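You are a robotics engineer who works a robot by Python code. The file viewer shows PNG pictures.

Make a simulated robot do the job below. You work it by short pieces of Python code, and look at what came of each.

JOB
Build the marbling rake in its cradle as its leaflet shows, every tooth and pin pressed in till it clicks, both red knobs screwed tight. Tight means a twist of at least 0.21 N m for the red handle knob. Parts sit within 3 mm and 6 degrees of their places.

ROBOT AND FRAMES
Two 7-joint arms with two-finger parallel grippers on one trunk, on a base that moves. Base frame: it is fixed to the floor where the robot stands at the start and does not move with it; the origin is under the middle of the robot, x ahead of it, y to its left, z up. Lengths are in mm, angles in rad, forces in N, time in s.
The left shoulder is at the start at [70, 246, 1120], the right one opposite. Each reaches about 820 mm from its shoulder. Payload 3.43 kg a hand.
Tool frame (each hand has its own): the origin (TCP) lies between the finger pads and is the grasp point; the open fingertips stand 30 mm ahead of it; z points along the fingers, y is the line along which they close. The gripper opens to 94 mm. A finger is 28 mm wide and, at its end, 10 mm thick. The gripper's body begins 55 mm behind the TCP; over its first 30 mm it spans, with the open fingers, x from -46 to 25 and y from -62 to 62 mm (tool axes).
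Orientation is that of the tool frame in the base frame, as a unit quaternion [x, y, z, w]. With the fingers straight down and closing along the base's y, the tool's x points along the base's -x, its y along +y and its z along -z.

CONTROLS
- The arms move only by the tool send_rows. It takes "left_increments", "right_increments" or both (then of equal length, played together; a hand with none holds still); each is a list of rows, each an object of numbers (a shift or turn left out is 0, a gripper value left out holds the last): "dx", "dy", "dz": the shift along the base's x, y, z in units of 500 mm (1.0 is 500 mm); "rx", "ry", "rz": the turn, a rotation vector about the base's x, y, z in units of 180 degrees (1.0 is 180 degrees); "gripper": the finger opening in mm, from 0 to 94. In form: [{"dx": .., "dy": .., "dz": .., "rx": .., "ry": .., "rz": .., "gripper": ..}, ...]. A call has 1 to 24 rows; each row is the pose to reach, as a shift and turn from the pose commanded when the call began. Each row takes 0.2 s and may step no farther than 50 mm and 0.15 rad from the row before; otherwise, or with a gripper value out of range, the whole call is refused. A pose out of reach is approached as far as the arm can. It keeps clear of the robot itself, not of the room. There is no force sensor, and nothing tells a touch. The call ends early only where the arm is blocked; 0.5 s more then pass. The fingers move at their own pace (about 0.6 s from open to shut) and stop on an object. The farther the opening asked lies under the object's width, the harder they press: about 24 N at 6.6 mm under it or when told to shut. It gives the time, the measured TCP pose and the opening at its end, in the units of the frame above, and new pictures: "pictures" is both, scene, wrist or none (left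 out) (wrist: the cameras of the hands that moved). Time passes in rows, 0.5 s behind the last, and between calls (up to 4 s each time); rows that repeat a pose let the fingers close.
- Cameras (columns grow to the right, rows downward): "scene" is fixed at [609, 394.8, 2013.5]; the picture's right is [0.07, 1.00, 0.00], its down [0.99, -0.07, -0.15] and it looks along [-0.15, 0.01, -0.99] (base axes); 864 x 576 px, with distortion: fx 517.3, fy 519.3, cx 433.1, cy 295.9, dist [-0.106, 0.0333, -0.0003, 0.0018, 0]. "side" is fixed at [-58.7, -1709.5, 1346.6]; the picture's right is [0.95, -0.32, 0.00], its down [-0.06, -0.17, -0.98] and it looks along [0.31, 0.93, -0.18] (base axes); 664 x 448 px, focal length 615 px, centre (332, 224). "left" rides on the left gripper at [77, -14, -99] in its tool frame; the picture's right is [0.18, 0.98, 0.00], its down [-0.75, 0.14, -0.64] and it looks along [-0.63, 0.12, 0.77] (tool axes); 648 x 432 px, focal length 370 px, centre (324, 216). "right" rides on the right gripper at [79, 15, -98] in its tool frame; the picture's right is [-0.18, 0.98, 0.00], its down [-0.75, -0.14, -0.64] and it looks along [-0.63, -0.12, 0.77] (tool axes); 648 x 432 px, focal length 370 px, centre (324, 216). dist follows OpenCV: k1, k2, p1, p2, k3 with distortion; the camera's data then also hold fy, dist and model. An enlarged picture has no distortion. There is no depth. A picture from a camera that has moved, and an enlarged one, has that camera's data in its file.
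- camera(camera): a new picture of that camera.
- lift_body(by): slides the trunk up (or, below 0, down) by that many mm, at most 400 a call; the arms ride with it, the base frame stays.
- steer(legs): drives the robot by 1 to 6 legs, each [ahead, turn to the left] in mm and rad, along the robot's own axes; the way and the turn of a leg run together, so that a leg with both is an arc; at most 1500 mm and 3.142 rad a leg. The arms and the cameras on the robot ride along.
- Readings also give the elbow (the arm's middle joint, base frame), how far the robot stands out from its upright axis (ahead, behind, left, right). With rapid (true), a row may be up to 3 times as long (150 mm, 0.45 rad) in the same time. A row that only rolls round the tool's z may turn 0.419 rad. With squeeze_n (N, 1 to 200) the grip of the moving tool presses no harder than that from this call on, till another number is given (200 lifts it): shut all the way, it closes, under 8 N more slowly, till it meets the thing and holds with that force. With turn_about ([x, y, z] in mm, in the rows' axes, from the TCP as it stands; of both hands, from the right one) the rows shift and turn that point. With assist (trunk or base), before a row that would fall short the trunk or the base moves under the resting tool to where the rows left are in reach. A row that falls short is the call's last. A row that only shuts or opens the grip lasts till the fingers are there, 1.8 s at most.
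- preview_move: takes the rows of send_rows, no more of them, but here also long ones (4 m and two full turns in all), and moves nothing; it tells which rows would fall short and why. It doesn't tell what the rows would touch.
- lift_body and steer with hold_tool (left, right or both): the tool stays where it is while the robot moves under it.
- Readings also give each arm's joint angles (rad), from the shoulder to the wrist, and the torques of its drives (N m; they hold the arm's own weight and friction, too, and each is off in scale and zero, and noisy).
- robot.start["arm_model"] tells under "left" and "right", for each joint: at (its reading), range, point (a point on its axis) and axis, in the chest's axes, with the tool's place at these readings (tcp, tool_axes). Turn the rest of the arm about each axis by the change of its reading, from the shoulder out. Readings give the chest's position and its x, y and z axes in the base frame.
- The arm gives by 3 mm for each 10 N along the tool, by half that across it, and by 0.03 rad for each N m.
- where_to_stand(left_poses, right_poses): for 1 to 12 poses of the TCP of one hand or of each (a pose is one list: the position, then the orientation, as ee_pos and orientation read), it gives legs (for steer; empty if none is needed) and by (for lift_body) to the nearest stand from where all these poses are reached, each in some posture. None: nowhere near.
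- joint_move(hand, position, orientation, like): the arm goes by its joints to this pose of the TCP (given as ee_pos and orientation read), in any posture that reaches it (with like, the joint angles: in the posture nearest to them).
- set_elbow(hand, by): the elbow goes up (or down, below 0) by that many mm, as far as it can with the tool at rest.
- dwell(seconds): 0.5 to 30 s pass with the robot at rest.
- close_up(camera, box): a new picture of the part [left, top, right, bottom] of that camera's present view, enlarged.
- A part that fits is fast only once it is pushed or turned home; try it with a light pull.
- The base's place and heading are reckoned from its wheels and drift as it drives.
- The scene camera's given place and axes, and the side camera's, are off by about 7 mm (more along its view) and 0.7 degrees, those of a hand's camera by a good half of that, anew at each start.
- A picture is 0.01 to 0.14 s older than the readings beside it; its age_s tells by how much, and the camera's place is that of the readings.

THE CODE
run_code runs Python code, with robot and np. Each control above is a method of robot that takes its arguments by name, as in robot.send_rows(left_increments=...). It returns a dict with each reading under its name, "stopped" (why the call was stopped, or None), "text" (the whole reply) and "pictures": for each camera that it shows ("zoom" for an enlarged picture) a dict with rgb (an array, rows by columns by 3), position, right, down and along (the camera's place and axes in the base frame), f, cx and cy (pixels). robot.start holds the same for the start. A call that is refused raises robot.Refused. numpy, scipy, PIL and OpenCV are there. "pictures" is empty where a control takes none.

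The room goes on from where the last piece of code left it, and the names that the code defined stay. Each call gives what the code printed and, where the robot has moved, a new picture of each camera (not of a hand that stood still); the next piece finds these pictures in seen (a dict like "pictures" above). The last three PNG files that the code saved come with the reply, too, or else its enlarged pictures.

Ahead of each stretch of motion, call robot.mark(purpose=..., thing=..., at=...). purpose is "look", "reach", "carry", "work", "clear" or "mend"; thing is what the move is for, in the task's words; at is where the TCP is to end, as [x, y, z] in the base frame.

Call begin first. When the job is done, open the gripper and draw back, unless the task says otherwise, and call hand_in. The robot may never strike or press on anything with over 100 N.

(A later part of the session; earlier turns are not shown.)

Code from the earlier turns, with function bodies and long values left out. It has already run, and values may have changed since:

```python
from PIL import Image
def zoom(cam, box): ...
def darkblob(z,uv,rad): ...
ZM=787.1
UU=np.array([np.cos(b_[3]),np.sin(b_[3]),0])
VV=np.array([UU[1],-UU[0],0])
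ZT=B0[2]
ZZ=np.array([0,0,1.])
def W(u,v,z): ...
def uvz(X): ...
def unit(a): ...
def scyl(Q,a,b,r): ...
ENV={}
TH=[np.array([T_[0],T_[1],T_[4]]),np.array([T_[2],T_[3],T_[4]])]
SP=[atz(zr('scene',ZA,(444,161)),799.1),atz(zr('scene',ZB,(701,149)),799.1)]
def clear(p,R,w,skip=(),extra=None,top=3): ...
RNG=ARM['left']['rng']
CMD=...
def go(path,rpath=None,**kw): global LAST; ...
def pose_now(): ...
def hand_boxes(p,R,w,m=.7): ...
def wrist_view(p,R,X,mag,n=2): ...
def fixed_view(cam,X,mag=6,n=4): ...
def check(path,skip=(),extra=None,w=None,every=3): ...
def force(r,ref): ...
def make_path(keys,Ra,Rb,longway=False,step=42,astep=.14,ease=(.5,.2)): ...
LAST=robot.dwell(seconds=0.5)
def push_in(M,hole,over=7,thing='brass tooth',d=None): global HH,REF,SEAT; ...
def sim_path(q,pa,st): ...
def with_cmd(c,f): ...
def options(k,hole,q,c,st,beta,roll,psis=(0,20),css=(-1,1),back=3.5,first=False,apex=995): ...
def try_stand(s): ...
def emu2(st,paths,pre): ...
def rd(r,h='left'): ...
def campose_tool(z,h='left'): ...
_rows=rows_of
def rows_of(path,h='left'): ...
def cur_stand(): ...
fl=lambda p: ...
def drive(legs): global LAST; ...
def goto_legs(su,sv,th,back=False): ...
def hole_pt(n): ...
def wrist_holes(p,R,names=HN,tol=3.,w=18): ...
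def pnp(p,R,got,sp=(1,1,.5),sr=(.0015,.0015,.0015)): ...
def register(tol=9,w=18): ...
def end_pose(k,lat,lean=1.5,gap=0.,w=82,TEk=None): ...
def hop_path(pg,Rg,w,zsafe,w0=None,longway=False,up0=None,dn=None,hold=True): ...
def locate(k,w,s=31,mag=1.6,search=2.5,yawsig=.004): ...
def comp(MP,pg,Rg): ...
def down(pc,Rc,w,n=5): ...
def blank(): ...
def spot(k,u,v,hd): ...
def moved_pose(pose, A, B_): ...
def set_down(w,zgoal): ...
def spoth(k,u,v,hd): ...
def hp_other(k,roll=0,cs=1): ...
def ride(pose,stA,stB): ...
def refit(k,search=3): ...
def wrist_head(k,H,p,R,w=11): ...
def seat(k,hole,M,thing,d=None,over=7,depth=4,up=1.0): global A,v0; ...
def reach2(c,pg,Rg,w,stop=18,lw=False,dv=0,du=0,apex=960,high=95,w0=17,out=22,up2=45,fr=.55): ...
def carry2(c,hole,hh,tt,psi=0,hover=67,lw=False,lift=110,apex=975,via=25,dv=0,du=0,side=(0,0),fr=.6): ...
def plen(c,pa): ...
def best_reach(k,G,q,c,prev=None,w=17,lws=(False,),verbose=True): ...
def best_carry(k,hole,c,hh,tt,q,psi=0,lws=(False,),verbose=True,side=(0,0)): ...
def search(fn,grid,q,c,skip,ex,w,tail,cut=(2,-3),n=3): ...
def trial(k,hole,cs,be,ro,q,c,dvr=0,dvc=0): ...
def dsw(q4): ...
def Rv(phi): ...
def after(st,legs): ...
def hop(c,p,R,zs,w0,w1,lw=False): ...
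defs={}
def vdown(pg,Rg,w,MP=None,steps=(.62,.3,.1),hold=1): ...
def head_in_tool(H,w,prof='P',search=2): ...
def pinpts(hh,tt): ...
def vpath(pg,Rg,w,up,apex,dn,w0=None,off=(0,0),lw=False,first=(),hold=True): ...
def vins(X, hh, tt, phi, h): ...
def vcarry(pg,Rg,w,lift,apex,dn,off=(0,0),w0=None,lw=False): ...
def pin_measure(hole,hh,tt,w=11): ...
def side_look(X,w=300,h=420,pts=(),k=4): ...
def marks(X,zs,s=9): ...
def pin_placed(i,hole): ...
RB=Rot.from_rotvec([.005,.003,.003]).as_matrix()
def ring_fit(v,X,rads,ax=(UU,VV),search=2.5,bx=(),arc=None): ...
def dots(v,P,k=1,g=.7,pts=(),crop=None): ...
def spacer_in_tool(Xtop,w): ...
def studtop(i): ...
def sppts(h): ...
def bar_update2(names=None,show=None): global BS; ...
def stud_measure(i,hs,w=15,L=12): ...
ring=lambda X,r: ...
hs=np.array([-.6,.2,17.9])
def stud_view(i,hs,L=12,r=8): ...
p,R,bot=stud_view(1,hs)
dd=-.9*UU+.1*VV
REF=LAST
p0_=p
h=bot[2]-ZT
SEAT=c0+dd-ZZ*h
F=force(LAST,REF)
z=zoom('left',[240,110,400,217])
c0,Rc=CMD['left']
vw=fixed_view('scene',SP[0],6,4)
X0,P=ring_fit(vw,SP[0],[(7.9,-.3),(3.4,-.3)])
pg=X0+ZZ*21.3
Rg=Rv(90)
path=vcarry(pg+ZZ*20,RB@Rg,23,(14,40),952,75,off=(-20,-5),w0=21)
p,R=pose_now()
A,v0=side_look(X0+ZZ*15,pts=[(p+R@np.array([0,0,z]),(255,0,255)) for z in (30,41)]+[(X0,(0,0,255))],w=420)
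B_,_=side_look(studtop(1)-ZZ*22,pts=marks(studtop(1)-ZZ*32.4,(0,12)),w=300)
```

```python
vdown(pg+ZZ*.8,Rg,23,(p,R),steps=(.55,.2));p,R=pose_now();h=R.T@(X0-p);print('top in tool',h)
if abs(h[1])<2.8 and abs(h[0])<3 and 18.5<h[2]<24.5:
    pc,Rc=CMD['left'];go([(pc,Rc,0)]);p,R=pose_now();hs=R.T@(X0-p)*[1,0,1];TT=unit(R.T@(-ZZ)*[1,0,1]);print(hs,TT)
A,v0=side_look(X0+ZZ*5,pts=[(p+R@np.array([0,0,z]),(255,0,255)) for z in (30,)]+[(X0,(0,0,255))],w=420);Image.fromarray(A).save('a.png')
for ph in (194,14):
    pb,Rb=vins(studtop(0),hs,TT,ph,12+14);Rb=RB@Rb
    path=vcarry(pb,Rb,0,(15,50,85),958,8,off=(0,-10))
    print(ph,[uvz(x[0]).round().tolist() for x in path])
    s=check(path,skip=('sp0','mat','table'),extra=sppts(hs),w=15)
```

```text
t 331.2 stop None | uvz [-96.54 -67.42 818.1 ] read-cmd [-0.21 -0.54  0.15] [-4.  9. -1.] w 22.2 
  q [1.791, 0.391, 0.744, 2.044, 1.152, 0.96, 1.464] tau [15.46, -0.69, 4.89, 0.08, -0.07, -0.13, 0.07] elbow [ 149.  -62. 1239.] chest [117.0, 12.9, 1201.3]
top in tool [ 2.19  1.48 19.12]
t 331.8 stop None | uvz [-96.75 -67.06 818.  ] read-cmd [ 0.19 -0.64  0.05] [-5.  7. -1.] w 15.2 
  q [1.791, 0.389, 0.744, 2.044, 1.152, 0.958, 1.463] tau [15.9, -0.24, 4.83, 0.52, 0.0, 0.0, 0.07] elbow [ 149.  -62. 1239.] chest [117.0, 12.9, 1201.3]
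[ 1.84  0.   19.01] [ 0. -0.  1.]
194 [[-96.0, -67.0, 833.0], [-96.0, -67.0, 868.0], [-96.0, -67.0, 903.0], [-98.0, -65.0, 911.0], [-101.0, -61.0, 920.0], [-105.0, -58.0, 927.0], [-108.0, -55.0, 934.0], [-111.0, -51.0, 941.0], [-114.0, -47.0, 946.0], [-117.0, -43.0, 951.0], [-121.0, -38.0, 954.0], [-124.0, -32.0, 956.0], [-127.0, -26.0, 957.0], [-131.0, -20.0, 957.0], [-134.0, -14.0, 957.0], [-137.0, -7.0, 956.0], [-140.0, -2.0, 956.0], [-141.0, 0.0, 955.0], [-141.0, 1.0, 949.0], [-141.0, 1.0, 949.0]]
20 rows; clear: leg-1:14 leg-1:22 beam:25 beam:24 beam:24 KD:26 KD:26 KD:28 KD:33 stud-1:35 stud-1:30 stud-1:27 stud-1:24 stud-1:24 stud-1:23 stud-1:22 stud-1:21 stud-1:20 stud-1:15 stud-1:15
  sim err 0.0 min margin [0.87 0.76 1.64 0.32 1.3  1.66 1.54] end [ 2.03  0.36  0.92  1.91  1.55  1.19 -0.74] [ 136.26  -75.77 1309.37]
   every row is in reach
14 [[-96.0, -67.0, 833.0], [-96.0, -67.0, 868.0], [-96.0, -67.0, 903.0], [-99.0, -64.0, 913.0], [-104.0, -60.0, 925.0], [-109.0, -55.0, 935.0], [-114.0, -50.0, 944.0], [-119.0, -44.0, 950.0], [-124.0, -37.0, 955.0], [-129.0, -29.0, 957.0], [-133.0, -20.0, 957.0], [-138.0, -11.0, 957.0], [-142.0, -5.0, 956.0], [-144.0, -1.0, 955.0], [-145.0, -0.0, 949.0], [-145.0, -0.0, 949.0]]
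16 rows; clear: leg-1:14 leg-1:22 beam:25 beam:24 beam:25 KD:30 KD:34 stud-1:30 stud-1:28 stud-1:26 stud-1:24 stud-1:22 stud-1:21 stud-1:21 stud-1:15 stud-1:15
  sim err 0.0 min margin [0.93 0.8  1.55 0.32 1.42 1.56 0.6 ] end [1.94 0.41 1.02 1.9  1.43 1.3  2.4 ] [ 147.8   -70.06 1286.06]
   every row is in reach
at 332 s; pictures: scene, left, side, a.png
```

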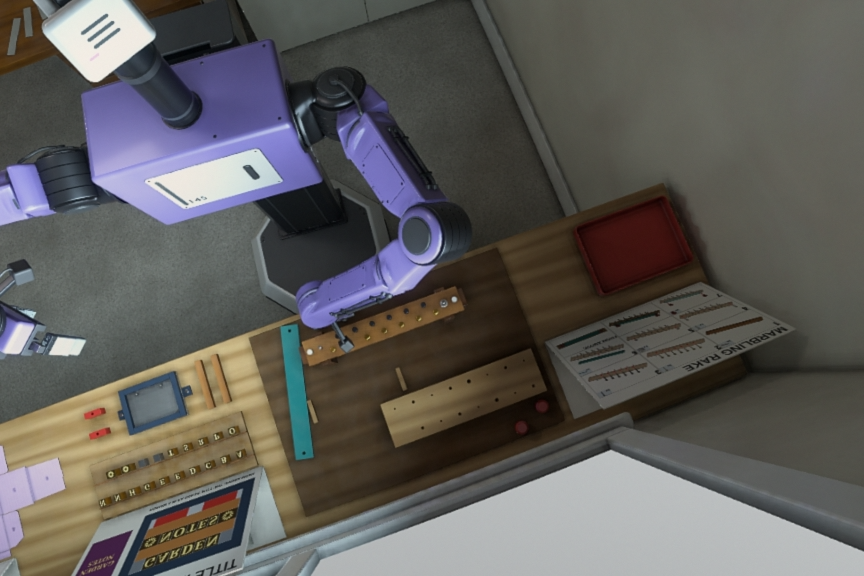

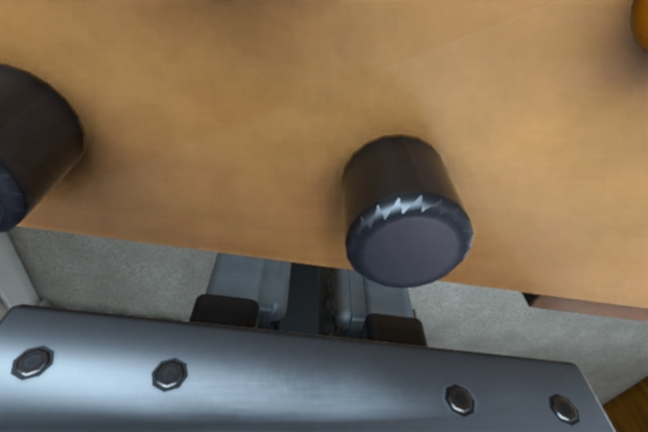

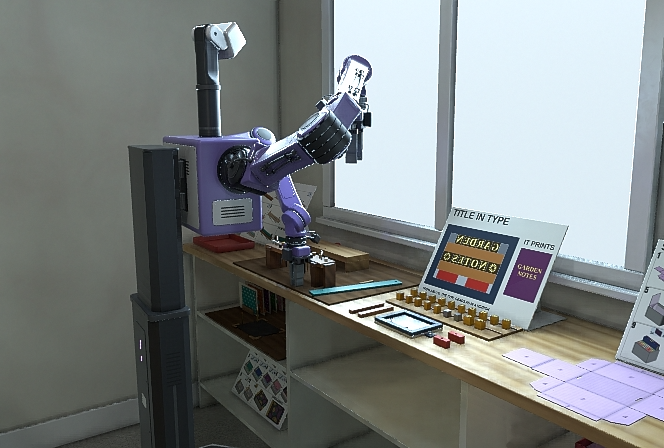

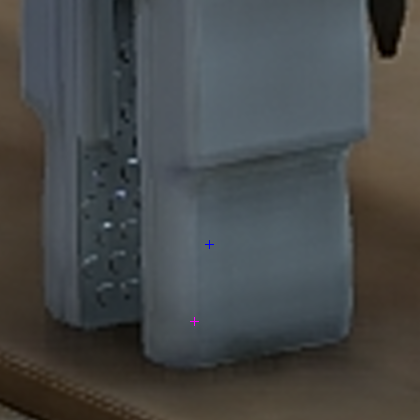

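```python
robot.mark(purpose='carry',thing='spacer',at=fl(pb-ZZ*46));go(path)
p,R=pose_now();X0=p+R@hs;v=wrist_view(p,R,X0,4);X,P=ring_fit(v,X0,[(8,-.4),(3.4,-.3)],bx=hand_boxes(p,R,15),search=3,ax=(R[:,1],R[:,0]));hs=R.T@(X-p);print('top in tool',hs);Image.fromarray(dots(v,P[::2])).save('b.png')
def stud_view(i,hs,L=12,r=8):
    p,R=pose_now();S=studtop(i);bot=p+R@(hs+[0,0,L]);print('readings: bore-stud',uvz(bot)-uvz(S),'pose-cmd',p-CMD['left'][0])
    vw=wrist_view(p,R,S-ZZ*10,3.5);on=lambda z:np.array([bot[0],bot[1],z])
    A=dots(vw,np.vstack([ring(bot,r),ring(p+R@hs,3.4),ring(on(ZT),3),ring(on(S[2]),2)[::2]]),1.5,.8,[(on(S[2]),(255,0,255))],(S-ZZ*4,500,700))
    print('wrist px/mm',round(1.5*vw['z']['f']/((S-vw['C'])@vw['R'][:,2]),1))
    vs=fixed_view('side',S);B_=dots(vs,None,6,.85,[(S,(0,0,255)),(S-ZZ*18,(0,0,255))]+[(on(S[2]+z),(255,0,255)) for z in (0,-18)]+marks(bot,(0,L),r)+[(p+R@np.array([x,y,30]),(0,200,0)) for x in (-14,14) for y in (-7.5,7.5)],(S+ZZ*6,560,700))
    Image.fromarray(np.hstack([A,B_])).save('a.png');return p,R,bot
p,R,bot=stud_view(0,hs)
```

```text
t 335.4 stop None | uvz [-145.55    1.02  947.6 ] read-cmd [ 1.34 -0.46 -0.92] [-1.  3. -4.] w 15.2 
  q [1.951, 0.398, 1.0, 1.895, 1.45, 1.278, 2.393] tau [17.09, 0.02, 6.13, -1.45, -0.04, -0.1, 0.03] elbow [ 148.  -71. 1292.] chest [117.0, 12.9, 1201.1]
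top in tool [ 0.59  0.35 19.01]
readings: bore-stud [-1.98  0.81 12.77] pose-cmd [ 1.05 -0.51 -1.24]
wrist px/mm 12.9
at 335 s; pictures: scene, left, side, b.png, a.png
```

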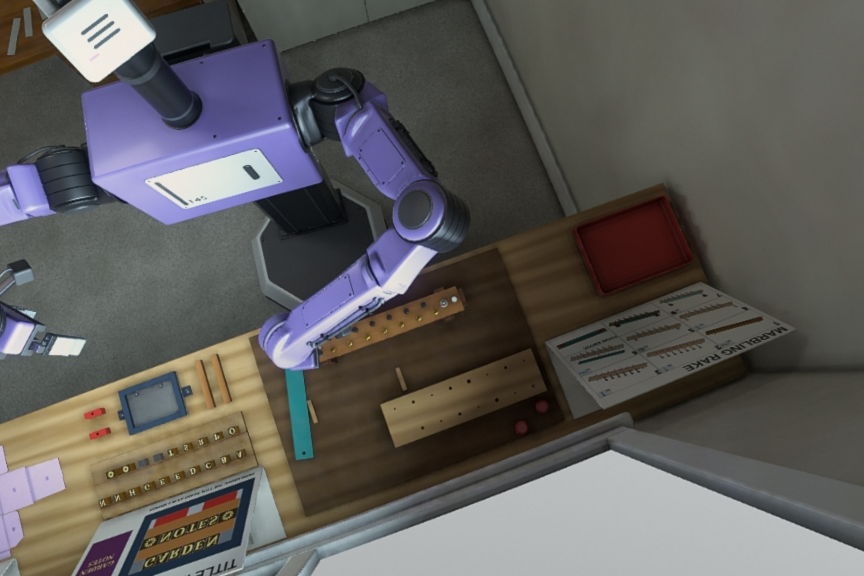

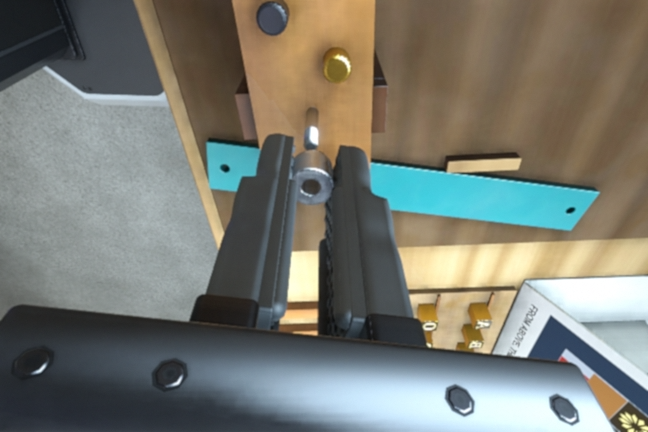

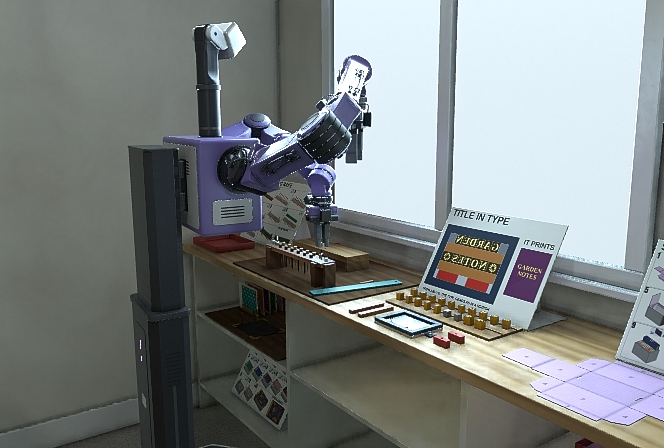

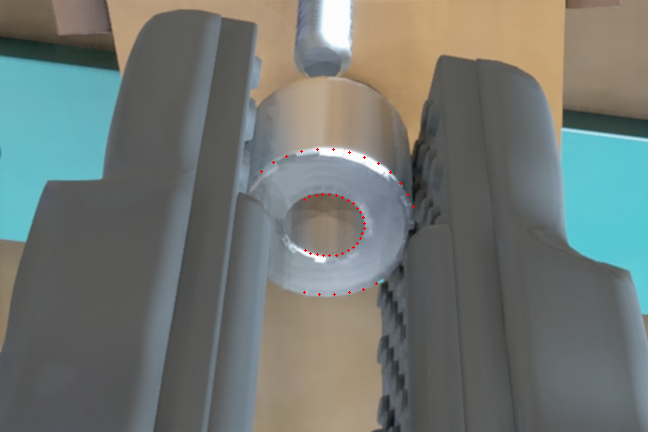

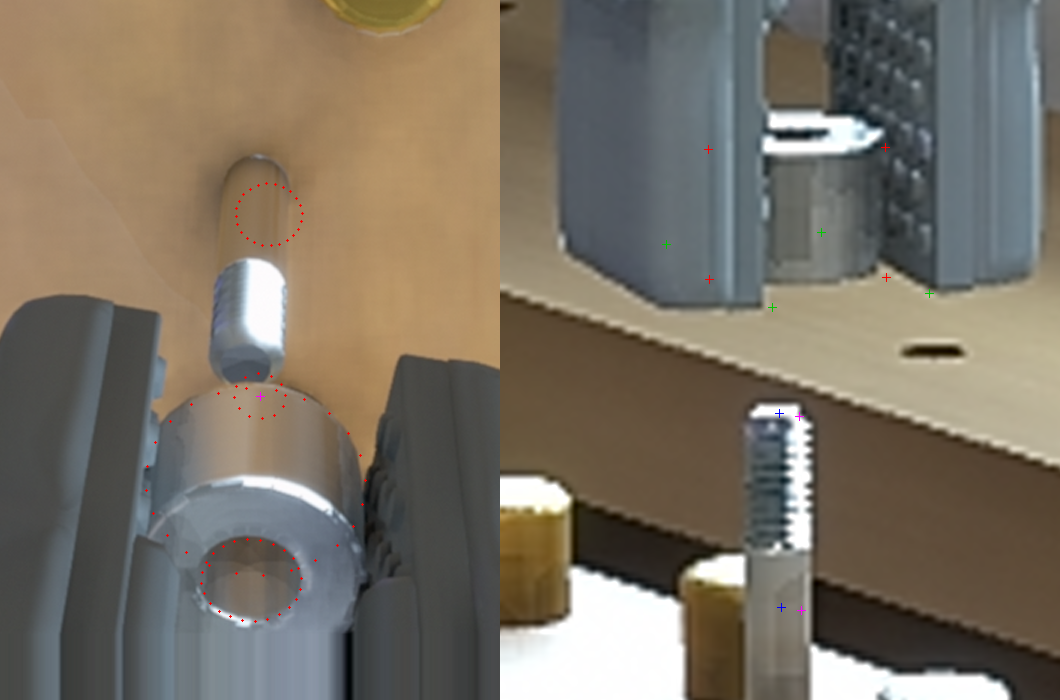

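```python
hs=np.array([1.45,.3,17.8]);c0,Rc=CMD['left'];dd=1.7*UU-1.0*VV;REF=LAST
go([(c0+dd-ZZ*5,Rc,0),(c0+dd-ZZ*10.5,Rc,0),(c0+dd-ZZ*10.5,Rc,0)]);p,R,bot=stud_view(0,hs)
```

```text
t 336.4 stop None | uvz [-143.07   -0.63  939.  ] read-cmd [0.49 0.11 0.98] [-1.  3. -6.] w 15.2 
  q [1.936, 0.398, 0.988, 1.897, 1.436, 1.258, 2.407] tau [17.28, 0.12, 6.14, -1.11, -0.07, -0.09, 0.08] elbow [ 146.  -74. 1285.] chest [117.1, 12.8, 1201.1]
readings: bore-stud [ 1.99 -0.26  5.14] pose-cmd [0.43 0.77 0.43]
wrist px/mm 13.4
at 336 s; pictures: scene, left, side, a.png
```

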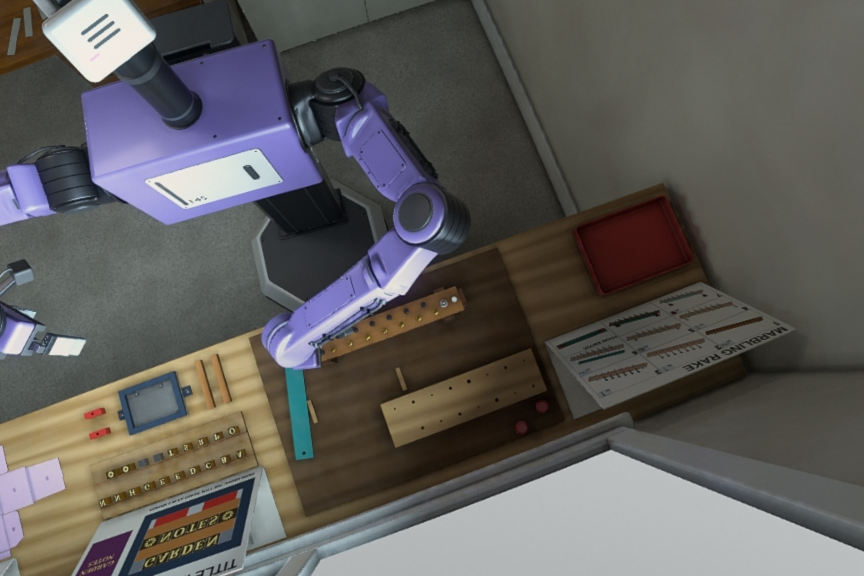

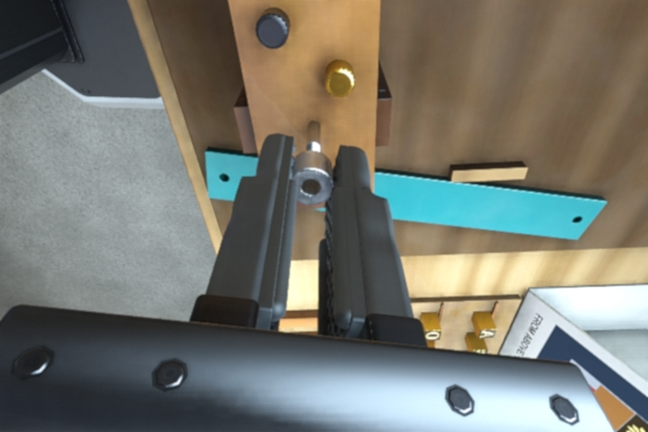

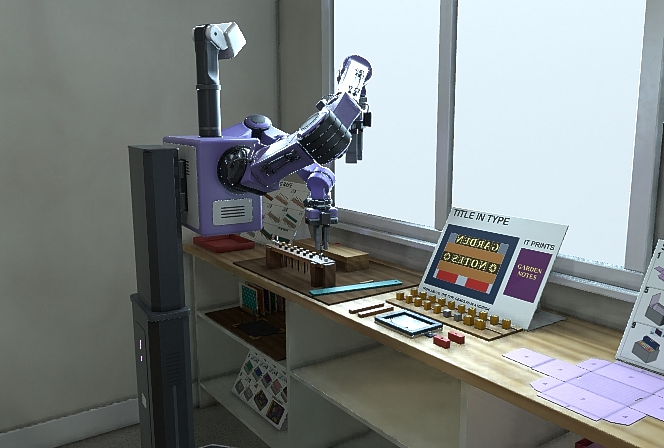

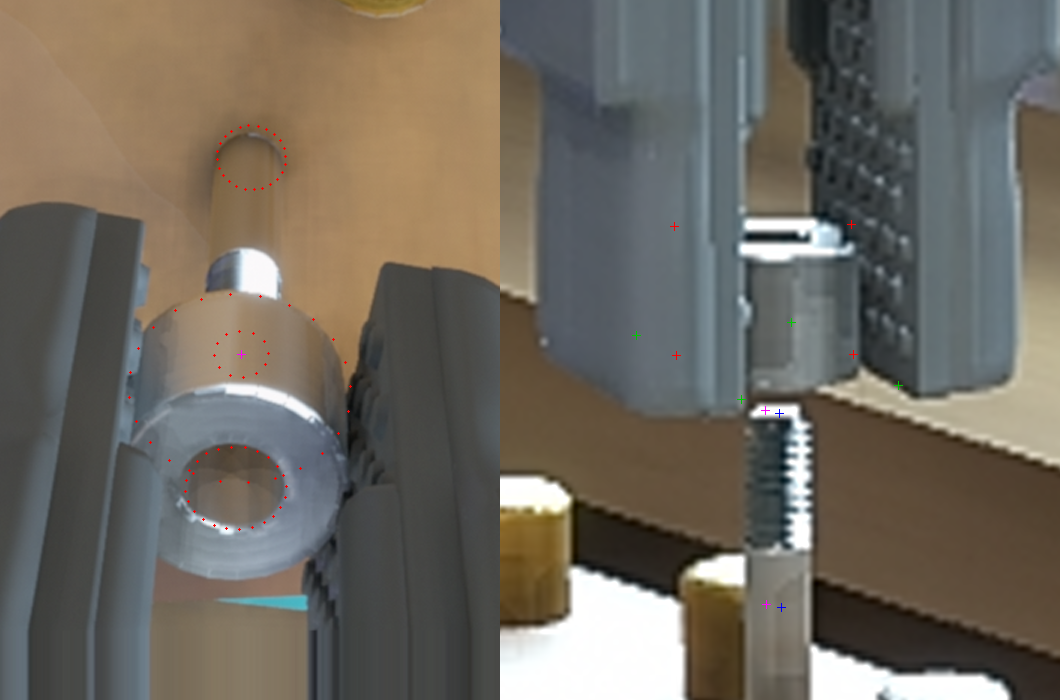

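```python
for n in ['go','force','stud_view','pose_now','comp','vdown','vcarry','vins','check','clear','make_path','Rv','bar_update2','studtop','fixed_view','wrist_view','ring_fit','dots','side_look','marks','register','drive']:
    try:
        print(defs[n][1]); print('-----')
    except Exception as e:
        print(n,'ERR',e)
print(uvz(CMD['left'][0]), uvz(p), uvz(bot), uvz(studtop(0)))
```

```text
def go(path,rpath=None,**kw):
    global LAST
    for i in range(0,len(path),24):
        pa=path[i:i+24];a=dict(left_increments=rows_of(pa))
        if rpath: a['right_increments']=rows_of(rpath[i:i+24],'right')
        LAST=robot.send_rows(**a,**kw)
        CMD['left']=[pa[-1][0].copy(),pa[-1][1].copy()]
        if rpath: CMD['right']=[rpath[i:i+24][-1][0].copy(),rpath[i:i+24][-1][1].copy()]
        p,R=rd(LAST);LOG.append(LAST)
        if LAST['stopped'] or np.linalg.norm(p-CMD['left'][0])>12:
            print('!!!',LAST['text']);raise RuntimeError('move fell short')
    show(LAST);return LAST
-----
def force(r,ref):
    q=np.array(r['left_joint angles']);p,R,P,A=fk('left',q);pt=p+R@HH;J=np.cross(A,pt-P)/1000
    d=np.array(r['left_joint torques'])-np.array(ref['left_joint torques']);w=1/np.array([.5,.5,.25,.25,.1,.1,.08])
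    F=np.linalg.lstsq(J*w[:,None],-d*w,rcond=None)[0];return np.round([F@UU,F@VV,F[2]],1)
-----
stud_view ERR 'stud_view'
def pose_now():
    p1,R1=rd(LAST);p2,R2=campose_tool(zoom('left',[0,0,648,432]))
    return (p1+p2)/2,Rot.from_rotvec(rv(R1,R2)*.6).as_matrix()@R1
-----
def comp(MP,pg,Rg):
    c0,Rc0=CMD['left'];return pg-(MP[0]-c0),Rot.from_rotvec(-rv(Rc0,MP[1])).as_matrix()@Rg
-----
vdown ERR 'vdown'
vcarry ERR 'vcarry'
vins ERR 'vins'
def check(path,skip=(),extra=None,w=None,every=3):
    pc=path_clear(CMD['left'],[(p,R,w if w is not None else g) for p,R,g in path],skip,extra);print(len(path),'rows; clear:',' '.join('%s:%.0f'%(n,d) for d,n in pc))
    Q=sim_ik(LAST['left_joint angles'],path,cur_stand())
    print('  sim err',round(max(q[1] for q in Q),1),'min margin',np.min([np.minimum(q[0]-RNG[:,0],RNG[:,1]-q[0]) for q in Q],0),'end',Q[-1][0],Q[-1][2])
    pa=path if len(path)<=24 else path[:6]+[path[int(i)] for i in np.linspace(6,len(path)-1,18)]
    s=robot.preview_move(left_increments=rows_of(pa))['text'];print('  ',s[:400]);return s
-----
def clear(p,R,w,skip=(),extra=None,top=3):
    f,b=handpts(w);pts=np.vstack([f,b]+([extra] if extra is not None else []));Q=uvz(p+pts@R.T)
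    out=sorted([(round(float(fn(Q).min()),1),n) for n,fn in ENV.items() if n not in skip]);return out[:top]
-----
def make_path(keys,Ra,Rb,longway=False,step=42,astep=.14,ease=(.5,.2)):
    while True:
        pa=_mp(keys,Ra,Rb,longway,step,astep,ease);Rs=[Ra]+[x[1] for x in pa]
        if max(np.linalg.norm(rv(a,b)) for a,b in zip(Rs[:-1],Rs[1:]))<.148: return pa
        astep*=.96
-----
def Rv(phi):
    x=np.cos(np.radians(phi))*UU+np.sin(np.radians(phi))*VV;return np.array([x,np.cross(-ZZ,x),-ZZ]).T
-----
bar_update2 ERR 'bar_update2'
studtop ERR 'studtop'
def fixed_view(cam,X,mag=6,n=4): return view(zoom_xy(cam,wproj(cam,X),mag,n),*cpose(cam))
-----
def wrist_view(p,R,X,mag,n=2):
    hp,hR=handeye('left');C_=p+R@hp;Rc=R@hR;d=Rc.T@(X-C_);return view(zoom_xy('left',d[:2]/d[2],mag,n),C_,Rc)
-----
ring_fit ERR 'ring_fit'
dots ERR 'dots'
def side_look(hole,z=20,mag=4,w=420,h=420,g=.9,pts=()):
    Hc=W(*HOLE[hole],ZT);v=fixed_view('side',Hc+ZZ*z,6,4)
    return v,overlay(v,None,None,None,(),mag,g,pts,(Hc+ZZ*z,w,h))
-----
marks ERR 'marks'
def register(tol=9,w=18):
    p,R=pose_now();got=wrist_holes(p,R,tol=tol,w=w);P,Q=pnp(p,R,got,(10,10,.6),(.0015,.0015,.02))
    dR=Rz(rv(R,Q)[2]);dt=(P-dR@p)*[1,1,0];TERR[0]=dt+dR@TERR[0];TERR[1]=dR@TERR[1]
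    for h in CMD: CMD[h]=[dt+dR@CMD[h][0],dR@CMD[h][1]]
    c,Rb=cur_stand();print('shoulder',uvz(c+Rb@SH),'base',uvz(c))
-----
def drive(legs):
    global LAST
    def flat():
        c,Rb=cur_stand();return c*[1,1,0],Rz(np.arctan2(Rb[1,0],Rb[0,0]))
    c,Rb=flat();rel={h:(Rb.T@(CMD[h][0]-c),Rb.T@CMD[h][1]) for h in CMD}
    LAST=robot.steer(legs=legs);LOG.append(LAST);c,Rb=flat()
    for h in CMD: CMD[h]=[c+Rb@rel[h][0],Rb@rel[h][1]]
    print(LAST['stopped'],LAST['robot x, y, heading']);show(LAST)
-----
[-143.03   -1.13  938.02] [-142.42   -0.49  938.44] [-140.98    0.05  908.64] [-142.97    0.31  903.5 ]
at 336 s; pictures: none, as the robot has not moved
```

```python
import inspect
robot.mark(purpose='carry',thing='spacer onto the right stud',at=fl(W(-143.7,-1,902)))
c0,Rc=CMD['left'];c0=c0.copy();REF=LAST;dd=-.7*UU
go([(c0+dd-ZZ*z,Rc,0) for z in (1,4.5,8.5,8.5)][:0]+[(c0+dd-ZZ*z,Rc,LASTG) for z in (1,4.5,8.5,8.5)]) if 'LASTG' in globals() else print('no LASTG')
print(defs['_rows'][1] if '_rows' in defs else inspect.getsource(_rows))
```

```text
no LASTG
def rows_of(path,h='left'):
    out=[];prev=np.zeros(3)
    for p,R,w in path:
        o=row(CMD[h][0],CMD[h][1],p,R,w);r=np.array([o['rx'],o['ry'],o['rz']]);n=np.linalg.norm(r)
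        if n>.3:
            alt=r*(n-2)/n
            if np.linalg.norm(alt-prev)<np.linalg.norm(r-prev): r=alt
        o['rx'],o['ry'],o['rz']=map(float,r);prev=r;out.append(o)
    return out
at 336 s; pictures: none, as the robot has not moved
```

```python
c0,Rc=CMD['left'];c0=c0.copy();REF=LAST;dd=-.7*UU
go([(c0+dd-ZZ*z,Rc,None) for z in (1,4.5,8.5,8.5)])
print('force',force(LAST,REF))
p,R,bot=stud_view(0,hs)
```

```text
t 337.4 stop None | uvz [-143.53   -0.14  929.8 ] read-cmd [0.89 0.48 0.28] [-1.  3. -6.] w 15.2 
  q [1.918, 0.389, 0.983, 1.888, 1.424, 1.246, 2.417] tau [17.18, -0.05, 6.04, -1.29, -0.07, -0.11, 0.08] elbow [ 145.  -70. 1280.] chest [117.1, 12.9, 1201.1]
force [ 0.1 -0.2  0.4]
readings: bore-stud [ 0.89 -0.59 -3.6 ] pose-cmd [0.22 0.3  0.19]
wrist px/mm 14.1
at 337 s; pictures: scene, left, side, a.png
```

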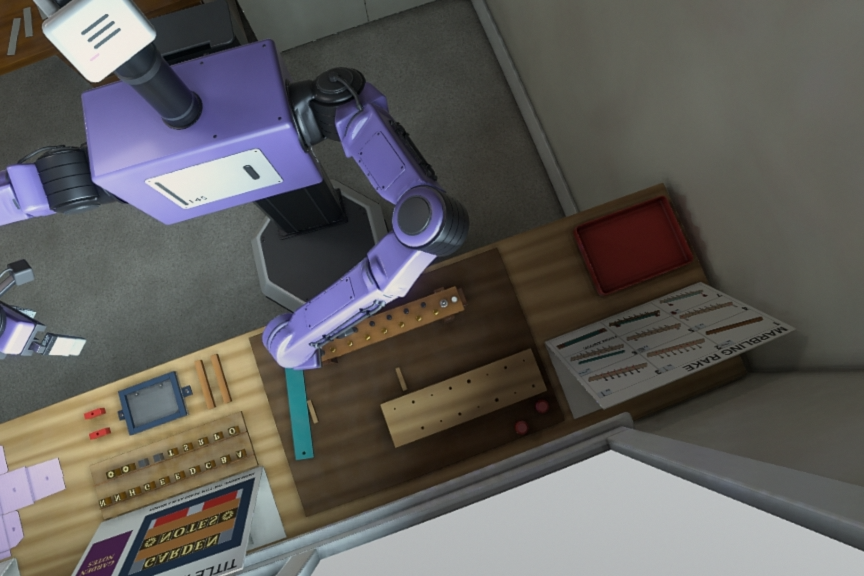

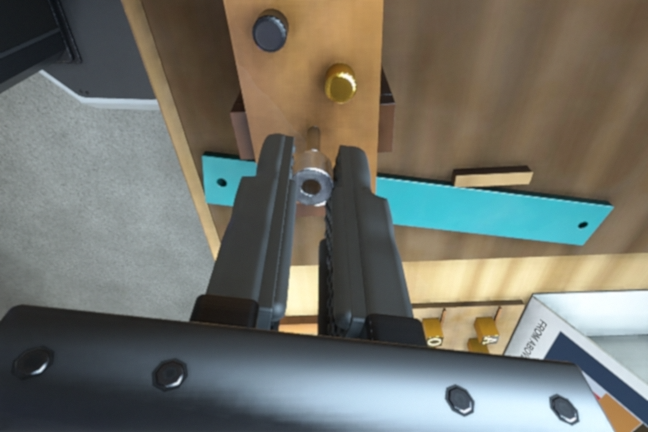

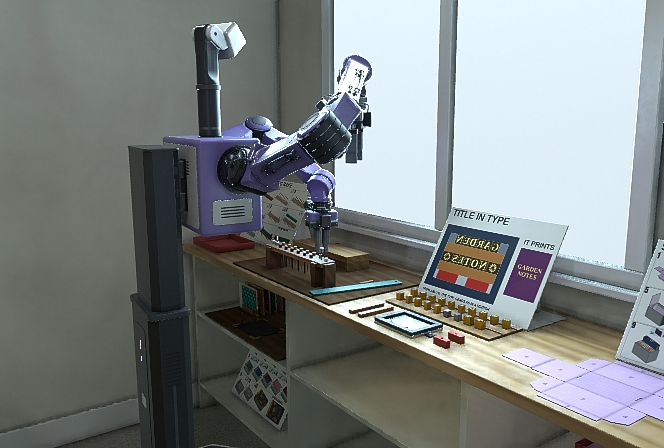

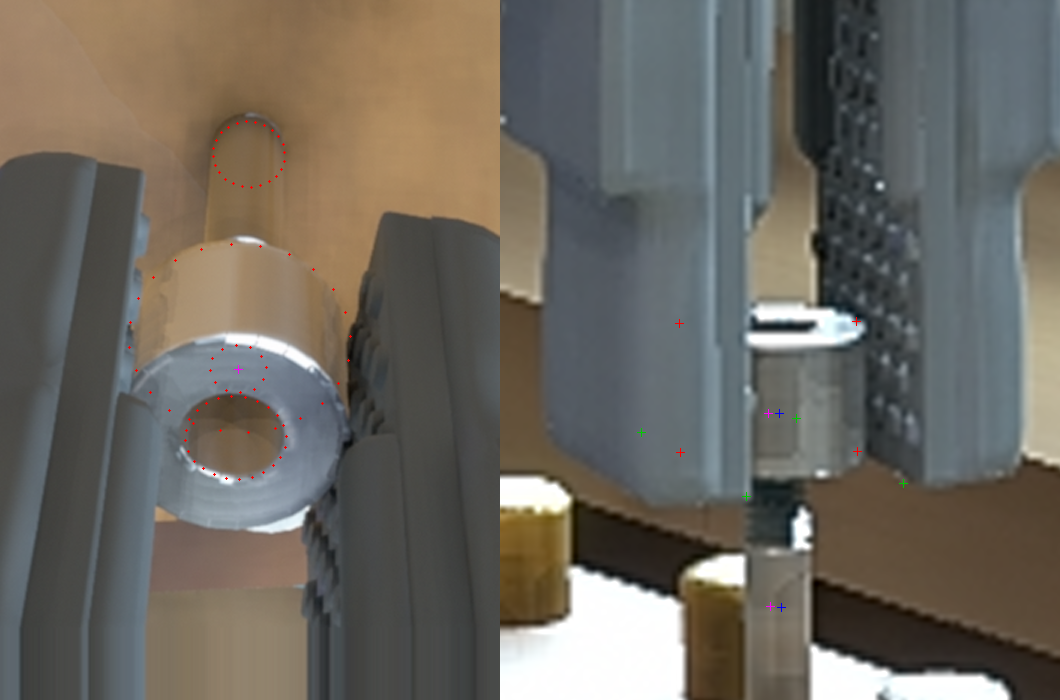

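```python
c0,Rc=CMD['left'];c0=c0.copy()
print(clear(p-ZZ*26.5,R,15.2,skip=('sp0',),top=5),clear(p-ZZ*26.5,R,21,skip=('sp0',),top=5))
go([(c0-ZZ*z,Rc,None) for z in (9,18,24,26,26)])
print('force',force(LAST,REF))
p,R,bot=stud_view(0,hs);print(uvz(bot))
```

```text
[(1.9, 'beam'), (3.8, 'stud-1'), (4.6, 'pin0'), (5.1, 'leg-1'), (5.9, 'BE')] [(1.9, 'beam'), (5.1, 'leg-1'), (5.1, 'pin0'), (6.4, 'BE'), (6.7, 'stud-1')]
t 338.6 stop None | uvz [-142.56   -0.58  903.5 ] read-cmd [ 0.19  1.28 -0.02] [-1.  3. -6.] w 15.2 
  q [1.864, 0.372, 0.956, 1.866, 1.388, 1.201, 2.449] tau [17.45, -0.05, 6.05, -0.71, -0.09, -0.12, 0.08] elbow [ 141.  -66. 1265.] chest [117.0, 12.9, 1201.1]
force [0.1 0.3 0.3]
readings: bore-stud [  1.67  -0.55 -29.73] pose-cmd [0.   1.06 0.05]
wrist px/mm 16.4
[-141.3    -0.24  873.77]
at 339 s; pictures: scene, left, side, a.png
```

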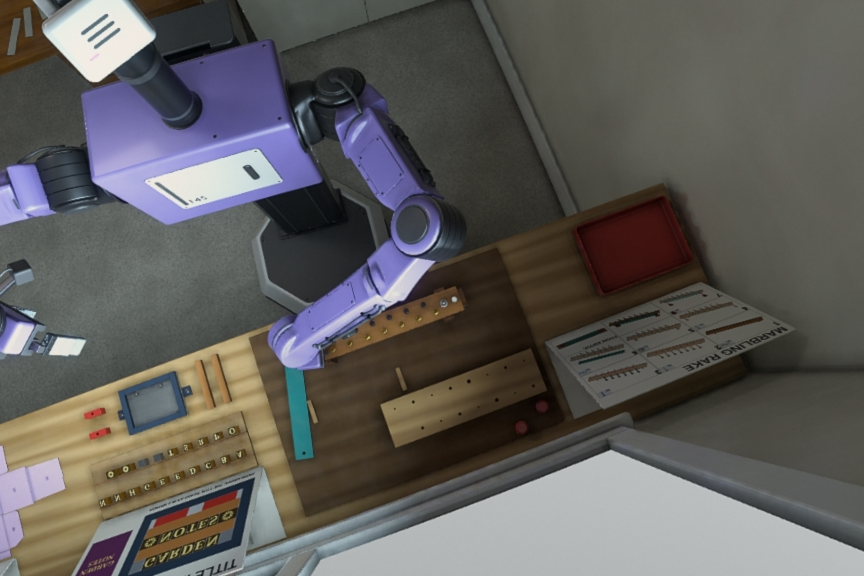

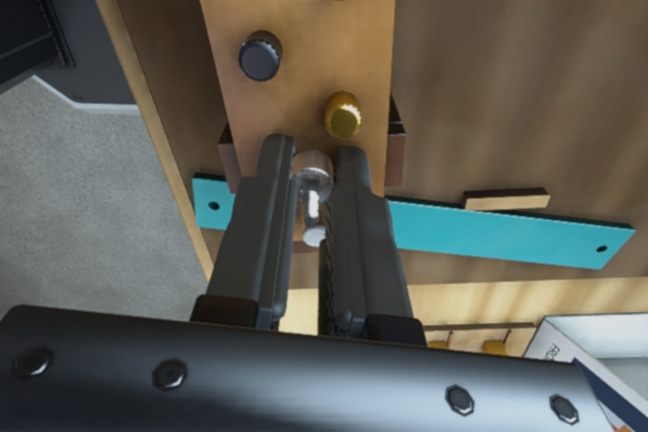

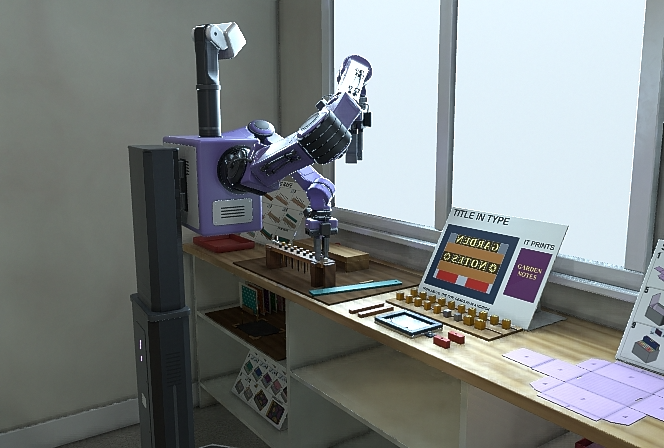

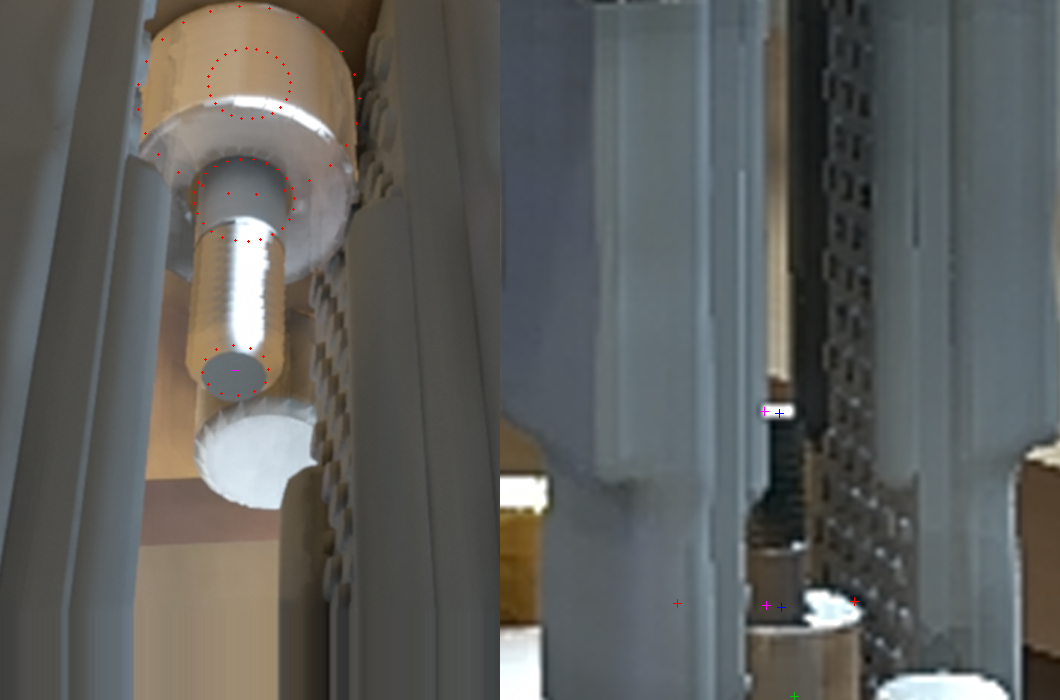

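```python
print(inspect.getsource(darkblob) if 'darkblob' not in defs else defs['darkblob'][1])
print(TH, [uvz(x) for x in TH] if np.array(TH).shape[-1]==3 else '')
ims=[];THn=[]
for (u,v) in [(-217.5,-74.9),(-274.5,205.3)]:
    X=W(u,v,795);vw=wrist_view(p,R,X,6);X2,P=ring_fit(vw,X,[(3.5,0)],search=5);print('wrist',uvz(X2));THn.append(X2);ims.append(dots(vw,P[::3],2,.8,(),(X,400,400)))
X=W(-274.5,205.3,795);vs=fixed_view('scene',X,6,2);X2,P=ring_fit(vs,X,[(3.5,0)],search=3);print('scene',uvz(X2));ims.append(dots(vs,P[::3],5,.8,(),(X,400,400)))
Image.fromarray(np.hstack(ims)).save('a.png');print(np.linalg.norm(THn[0]-THn[1]))
```

```text
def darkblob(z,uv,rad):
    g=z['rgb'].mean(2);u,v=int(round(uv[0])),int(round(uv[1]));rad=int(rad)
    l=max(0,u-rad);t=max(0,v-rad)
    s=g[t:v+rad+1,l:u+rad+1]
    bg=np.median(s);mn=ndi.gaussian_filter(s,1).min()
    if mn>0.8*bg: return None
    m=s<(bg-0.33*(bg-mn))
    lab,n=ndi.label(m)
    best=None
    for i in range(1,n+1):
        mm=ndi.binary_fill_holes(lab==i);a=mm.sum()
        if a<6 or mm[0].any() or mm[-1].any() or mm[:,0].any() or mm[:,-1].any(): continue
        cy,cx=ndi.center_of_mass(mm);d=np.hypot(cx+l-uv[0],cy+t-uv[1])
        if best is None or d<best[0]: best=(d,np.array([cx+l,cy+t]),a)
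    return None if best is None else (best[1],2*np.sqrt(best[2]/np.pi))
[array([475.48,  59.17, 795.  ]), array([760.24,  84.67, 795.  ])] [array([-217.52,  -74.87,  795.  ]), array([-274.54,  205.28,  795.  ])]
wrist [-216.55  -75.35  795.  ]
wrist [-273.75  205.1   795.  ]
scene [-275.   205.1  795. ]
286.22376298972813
at 339 s; pictures: a.png
```

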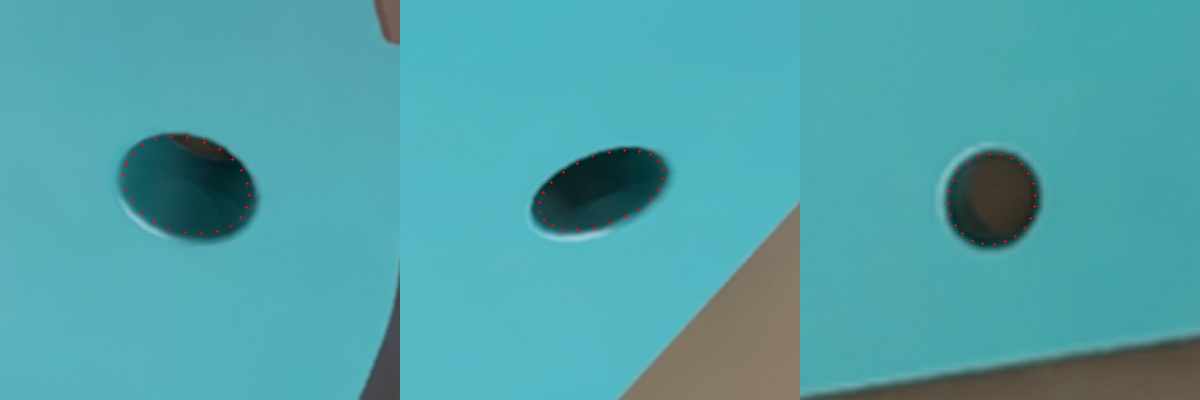

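```python
TH=[W(-217.0,-75.1,795),W(-274.4,205.1,795)]
Cs=(TH[0]+TH[1])/2;ds=unit(TH[1]-TH[0]);phis=np.degrees(np.arctan2(ds@VV,ds@UU));print(uvz(Cs),phis)
ns=np.cross(ZZ,ds)
for s in (-60,-50,-40,-30,-20,0,20,40,60,70):
    pg=Cs+ds*s;pg[2]=ZM+1.2+30
    print(s,[clear(pg,Rv(phis),w_,skip=('teal','mat','table'),top=2) for w_ in (42,48,52)])
vs=fixed_view('scene',Cs,4,2)
box=np.array([Cs+ds*a+ns*b for a in np.linspace(-160,160,33) for b in (-21,21)])
A=dots(vs,box,1.5,.7,[(Cs,(255,0,255))],(Cs,700,700))
vw=wrist_view(p,R,Cs,2.5)
B_=dots(vw,box,1,.8,[(Cs,(255,0,255))],(Cs,700,700))
Image.fromarray(np.hstack([A,B_])).save('a.png')
```

```text
[-245.7   65.   795. ] 101.57708036027243
-60 [[(1.6, 'stop-1'), (2.6, 'beam')], [(-1.4, 'stop-1'), (2.6, 'beam')], [(-3.3, 'stop-1'), (2.6, 'beam')]]
-50 [[(3.6, 'stop-1'), (4.2, 'beam')], [(0.6, 'stop-1'), (4.2, 'beam')], [(-1.3, 'stop-1'), (4.2, 'beam')]]
-40 [[(5.3, 'stop-1'), (6.0, 'beam')], [(2.7, 'stop-1'), (6.0, 'beam')], [(0.8, 'stop-1'), (6.0, 'beam')]]
-30 [[(5.3, 'stop-1'), (7.9, 'beam')], [(5.3, 'stop-1'), (7.9, 'beam')], [(5.3, 'stop-1'), (7.9, 'beam')]]
-20 [[(10.1, 'beam'), (10.8, 'stop-1')], [(10.1, 'beam'), (10.8, 'stop-1')], [(10.1, 'beam'), (10.8, 'stop-1')]]
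0 [[(10.2, 'rest0'), (25.7, 'beam')], [(10.2, 'rest0'), (25.7, 'beam')], [(10.2, 'rest0'), (25.7, 'beam')]]
20 [[(-4.3, 'rest0'), (45.0, 'beam')], [(-4.1, 'rest0'), (45.0, 'beam')], [(-4.3, 'rest0'), (45.0, 'beam')]]
40 [[(-4.3, 'rest0'), (61.7, 'stop-1')], [(-4.3, 'rest0'), (61.7, 'stop-1')], [(-3.8, 'rest0'), (61.7, 'stop-1')]]
60 [[(-4.3, 'rest0'), (78.2, 'beam')], [(-4.3, 'rest0'), (78.2, 'beam')], [(-4.3, 'rest0'), (78.2, 'beam')]]
70 [[(-3.4, 'rest0'), (86.5, 'beam')], [(-4.3, 'rest0'), (86.5, 'beam')], [(-4.3, 'rest0'), (86.5, 'beam')]]
at 339 s; pictures: a.png
```

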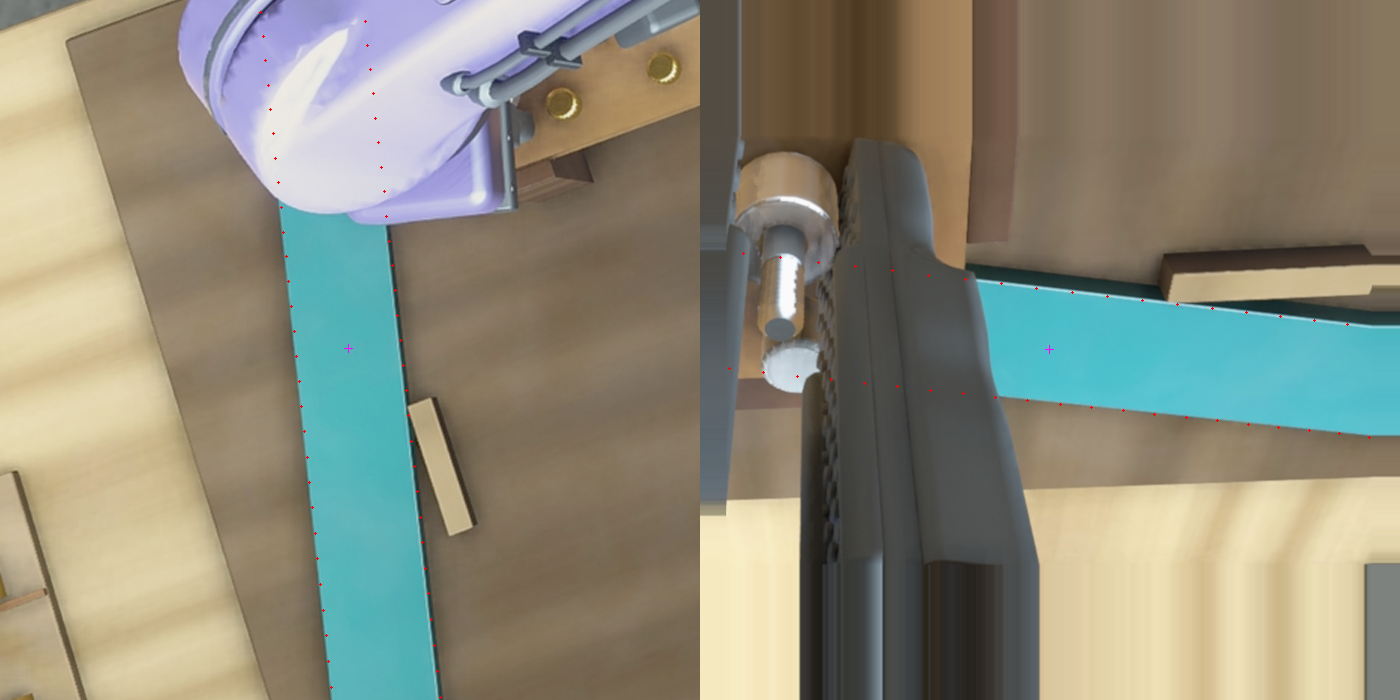

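```python
print(RNG)
c0,Rc=CMD['left'];st=cur_stand()
pg=Cs.copy();pg[2]=ZM+1.2+30
pp=W(0,0,884.2+30)
for ph1,ph2s in ((phis,(180,0)),(phis-180,(0,180))):
    for lw in (False,True):
        pa=vcarry(pg,Rv(ph1),52,(12,28,42),960,70,(0,0),21,lw)
        q,err,mg,sc,ez=sim_path(LAST['left_joint angles'],pa,st);print('pick',round(ph1),lw,len(pa),np.round(q,2),round(err,1),mg.round(2),round(sc),round(ez))
        if err<2:
            for ph2 in ph2s:
                sv=CMD['left'];CMD['left']=[pg,Rv(ph1)]
                pb=vcarry(pp+ZZ*30,Rv(ph2),None or 40,(10,40,80,120),975,20)
                CMD['left']=sv
                q2,err,mg,sc,ez=sim_path(q,pb,st);print('    place',ph2,len(pb),np.round(q2,2),round(err,1),mg.round(2),round(sc),round(ez))
```

```text
[[-1.15  2.97]
 [-0.4   2.57]
 [-2.57  2.57]
 [ 0.03  2.51]
 [-2.86  2.86]
 [-2.86  2.86]
 [-3.    3.  ]]
pick 102 False 19 [ 1.53 -0.03  1.    1.17  1.44  1.21  0.7 ] 0.0 [1.02 0.37 1.51 0.61 1.36 1.53 0.56] 73 1174
    place 180 18 [ 2.09  0.86  0.8   2.13  1.32  1.29 -0.73] 0.0 [0.84 0.38 1.46 0.37 1.37 1.46 2.26] 75 1180
    place 0 21 [1.96 0.93 0.94 2.13 1.21 1.41 2.38] 0.0 [0.96 0.38 1.46 0.37 1.37 1.44 0.62] 75 1180
pick 102 True 42 [ 0.97 -0.37  2.57  0.33 -0.58  2.3   3.  ] 862.3 [1.03 0.   0.   0.07 1.28 0.   0.  ] 30 1003
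pick -78 False 19 [ 0.59 -0.19  2.45  1.17 -0.51  2.16  3.  ] 43.8 [1.03 0.21 0.12 0.61 1.42 0.52 0.  ] 5 981
pick -78 True 41 [ 1.54 -0.04  0.99  1.17  1.46  1.2  -2.44] 0.0 [1.02 0.36 1.53 0.61 1.34 1.55 0.56] 73 1176
    place 0 18 [ 2.29  0.68  0.56  2.13  1.57  1.04 -3.  ] 254.7 [0.67 0.37 1.48 0.37 1.29 1.48 0.  ] 74 1183
    place 180 21 [ 2.02  0.9   0.87  2.13  1.25  1.35 -0.74] 0.0 [0.91 0.37 1.48 0.37 1.34 1.47 0.53] 74 1183
at 339 s; pictures: none, as the robot has not moved
```

```python
c0,Rc=CMD['left'];c0=c0.copy()
go([(c0-ZZ*1.3,Rc,None)])
c0=CMD['left'][0].copy()
robot.mark(purpose='clear',thing='spacer on the right stud',at=fl(c0+ZZ*42))
go([(c0,Rc,22)])
ENV['sp0']=lambda Q:scyl(Q,[-143,0,871],[-143,0,883],8)
pg=Cs.copy();pg[2]=ZM+1.2+30;Rg=RB@Rv(phis)
pa=vcarry(pg+ZZ*22,Rg,54,(10,26,44),962,65,(-8,8),22)
s=check(pa,skip=('teal',))
```

```text
t 339.3 stop None | uvz [-143.96    0.25  902.5 ] read-cmd [1.39 0.17 0.28] [-1.  3. -6.] w 15.2 
  q [1.862, 0.37, 0.956, 1.864, 1.386, 1.199, 2.449] tau [17.41, -0.2, 5.96, -0.95, -0.08, -0.1, 0.1] elbow [ 139.  -64. 1266.] chest [117.0, 12.9, 1201.1]
t 340.0 stop None | uvz [-143.82   -1.59  903.2 ] read-cmd [-0.42 -0.22  0.98] [-1. -0. -6.] w 22.3 
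  q [1.862, 0.372, 0.956, 1.868, 1.384, 1.197, 2.452] tau [17.53, 0.22, 6.05, -1.19, 0.1, 0.09, 0.03] elbow [ 139.  -64. 1266.] chest [117.0, 12.9, 1201.1]
19 rows; clear: sp0:2 stud-1:7 stud-1:8 stud-1:18 stud-1:22 stud-1:24 stud-1:26 stud-1:28 stud-1:33 stud-1:38 pin0:38 beam:36 beam:30 beam:28 beam:32 beam:37 rest0:24 rest0:17 rest0:17
  sim err 0.0 min margin [1.02 0.38 1.51 0.61 1.35 1.52 0.56] end [ 1.58 -0.02  1.01  1.21  1.45  1.25  0.71] [  23.81  -54.64 1188.94]
   every row is in reach
at 340 s; pictures: scene, left, side
```

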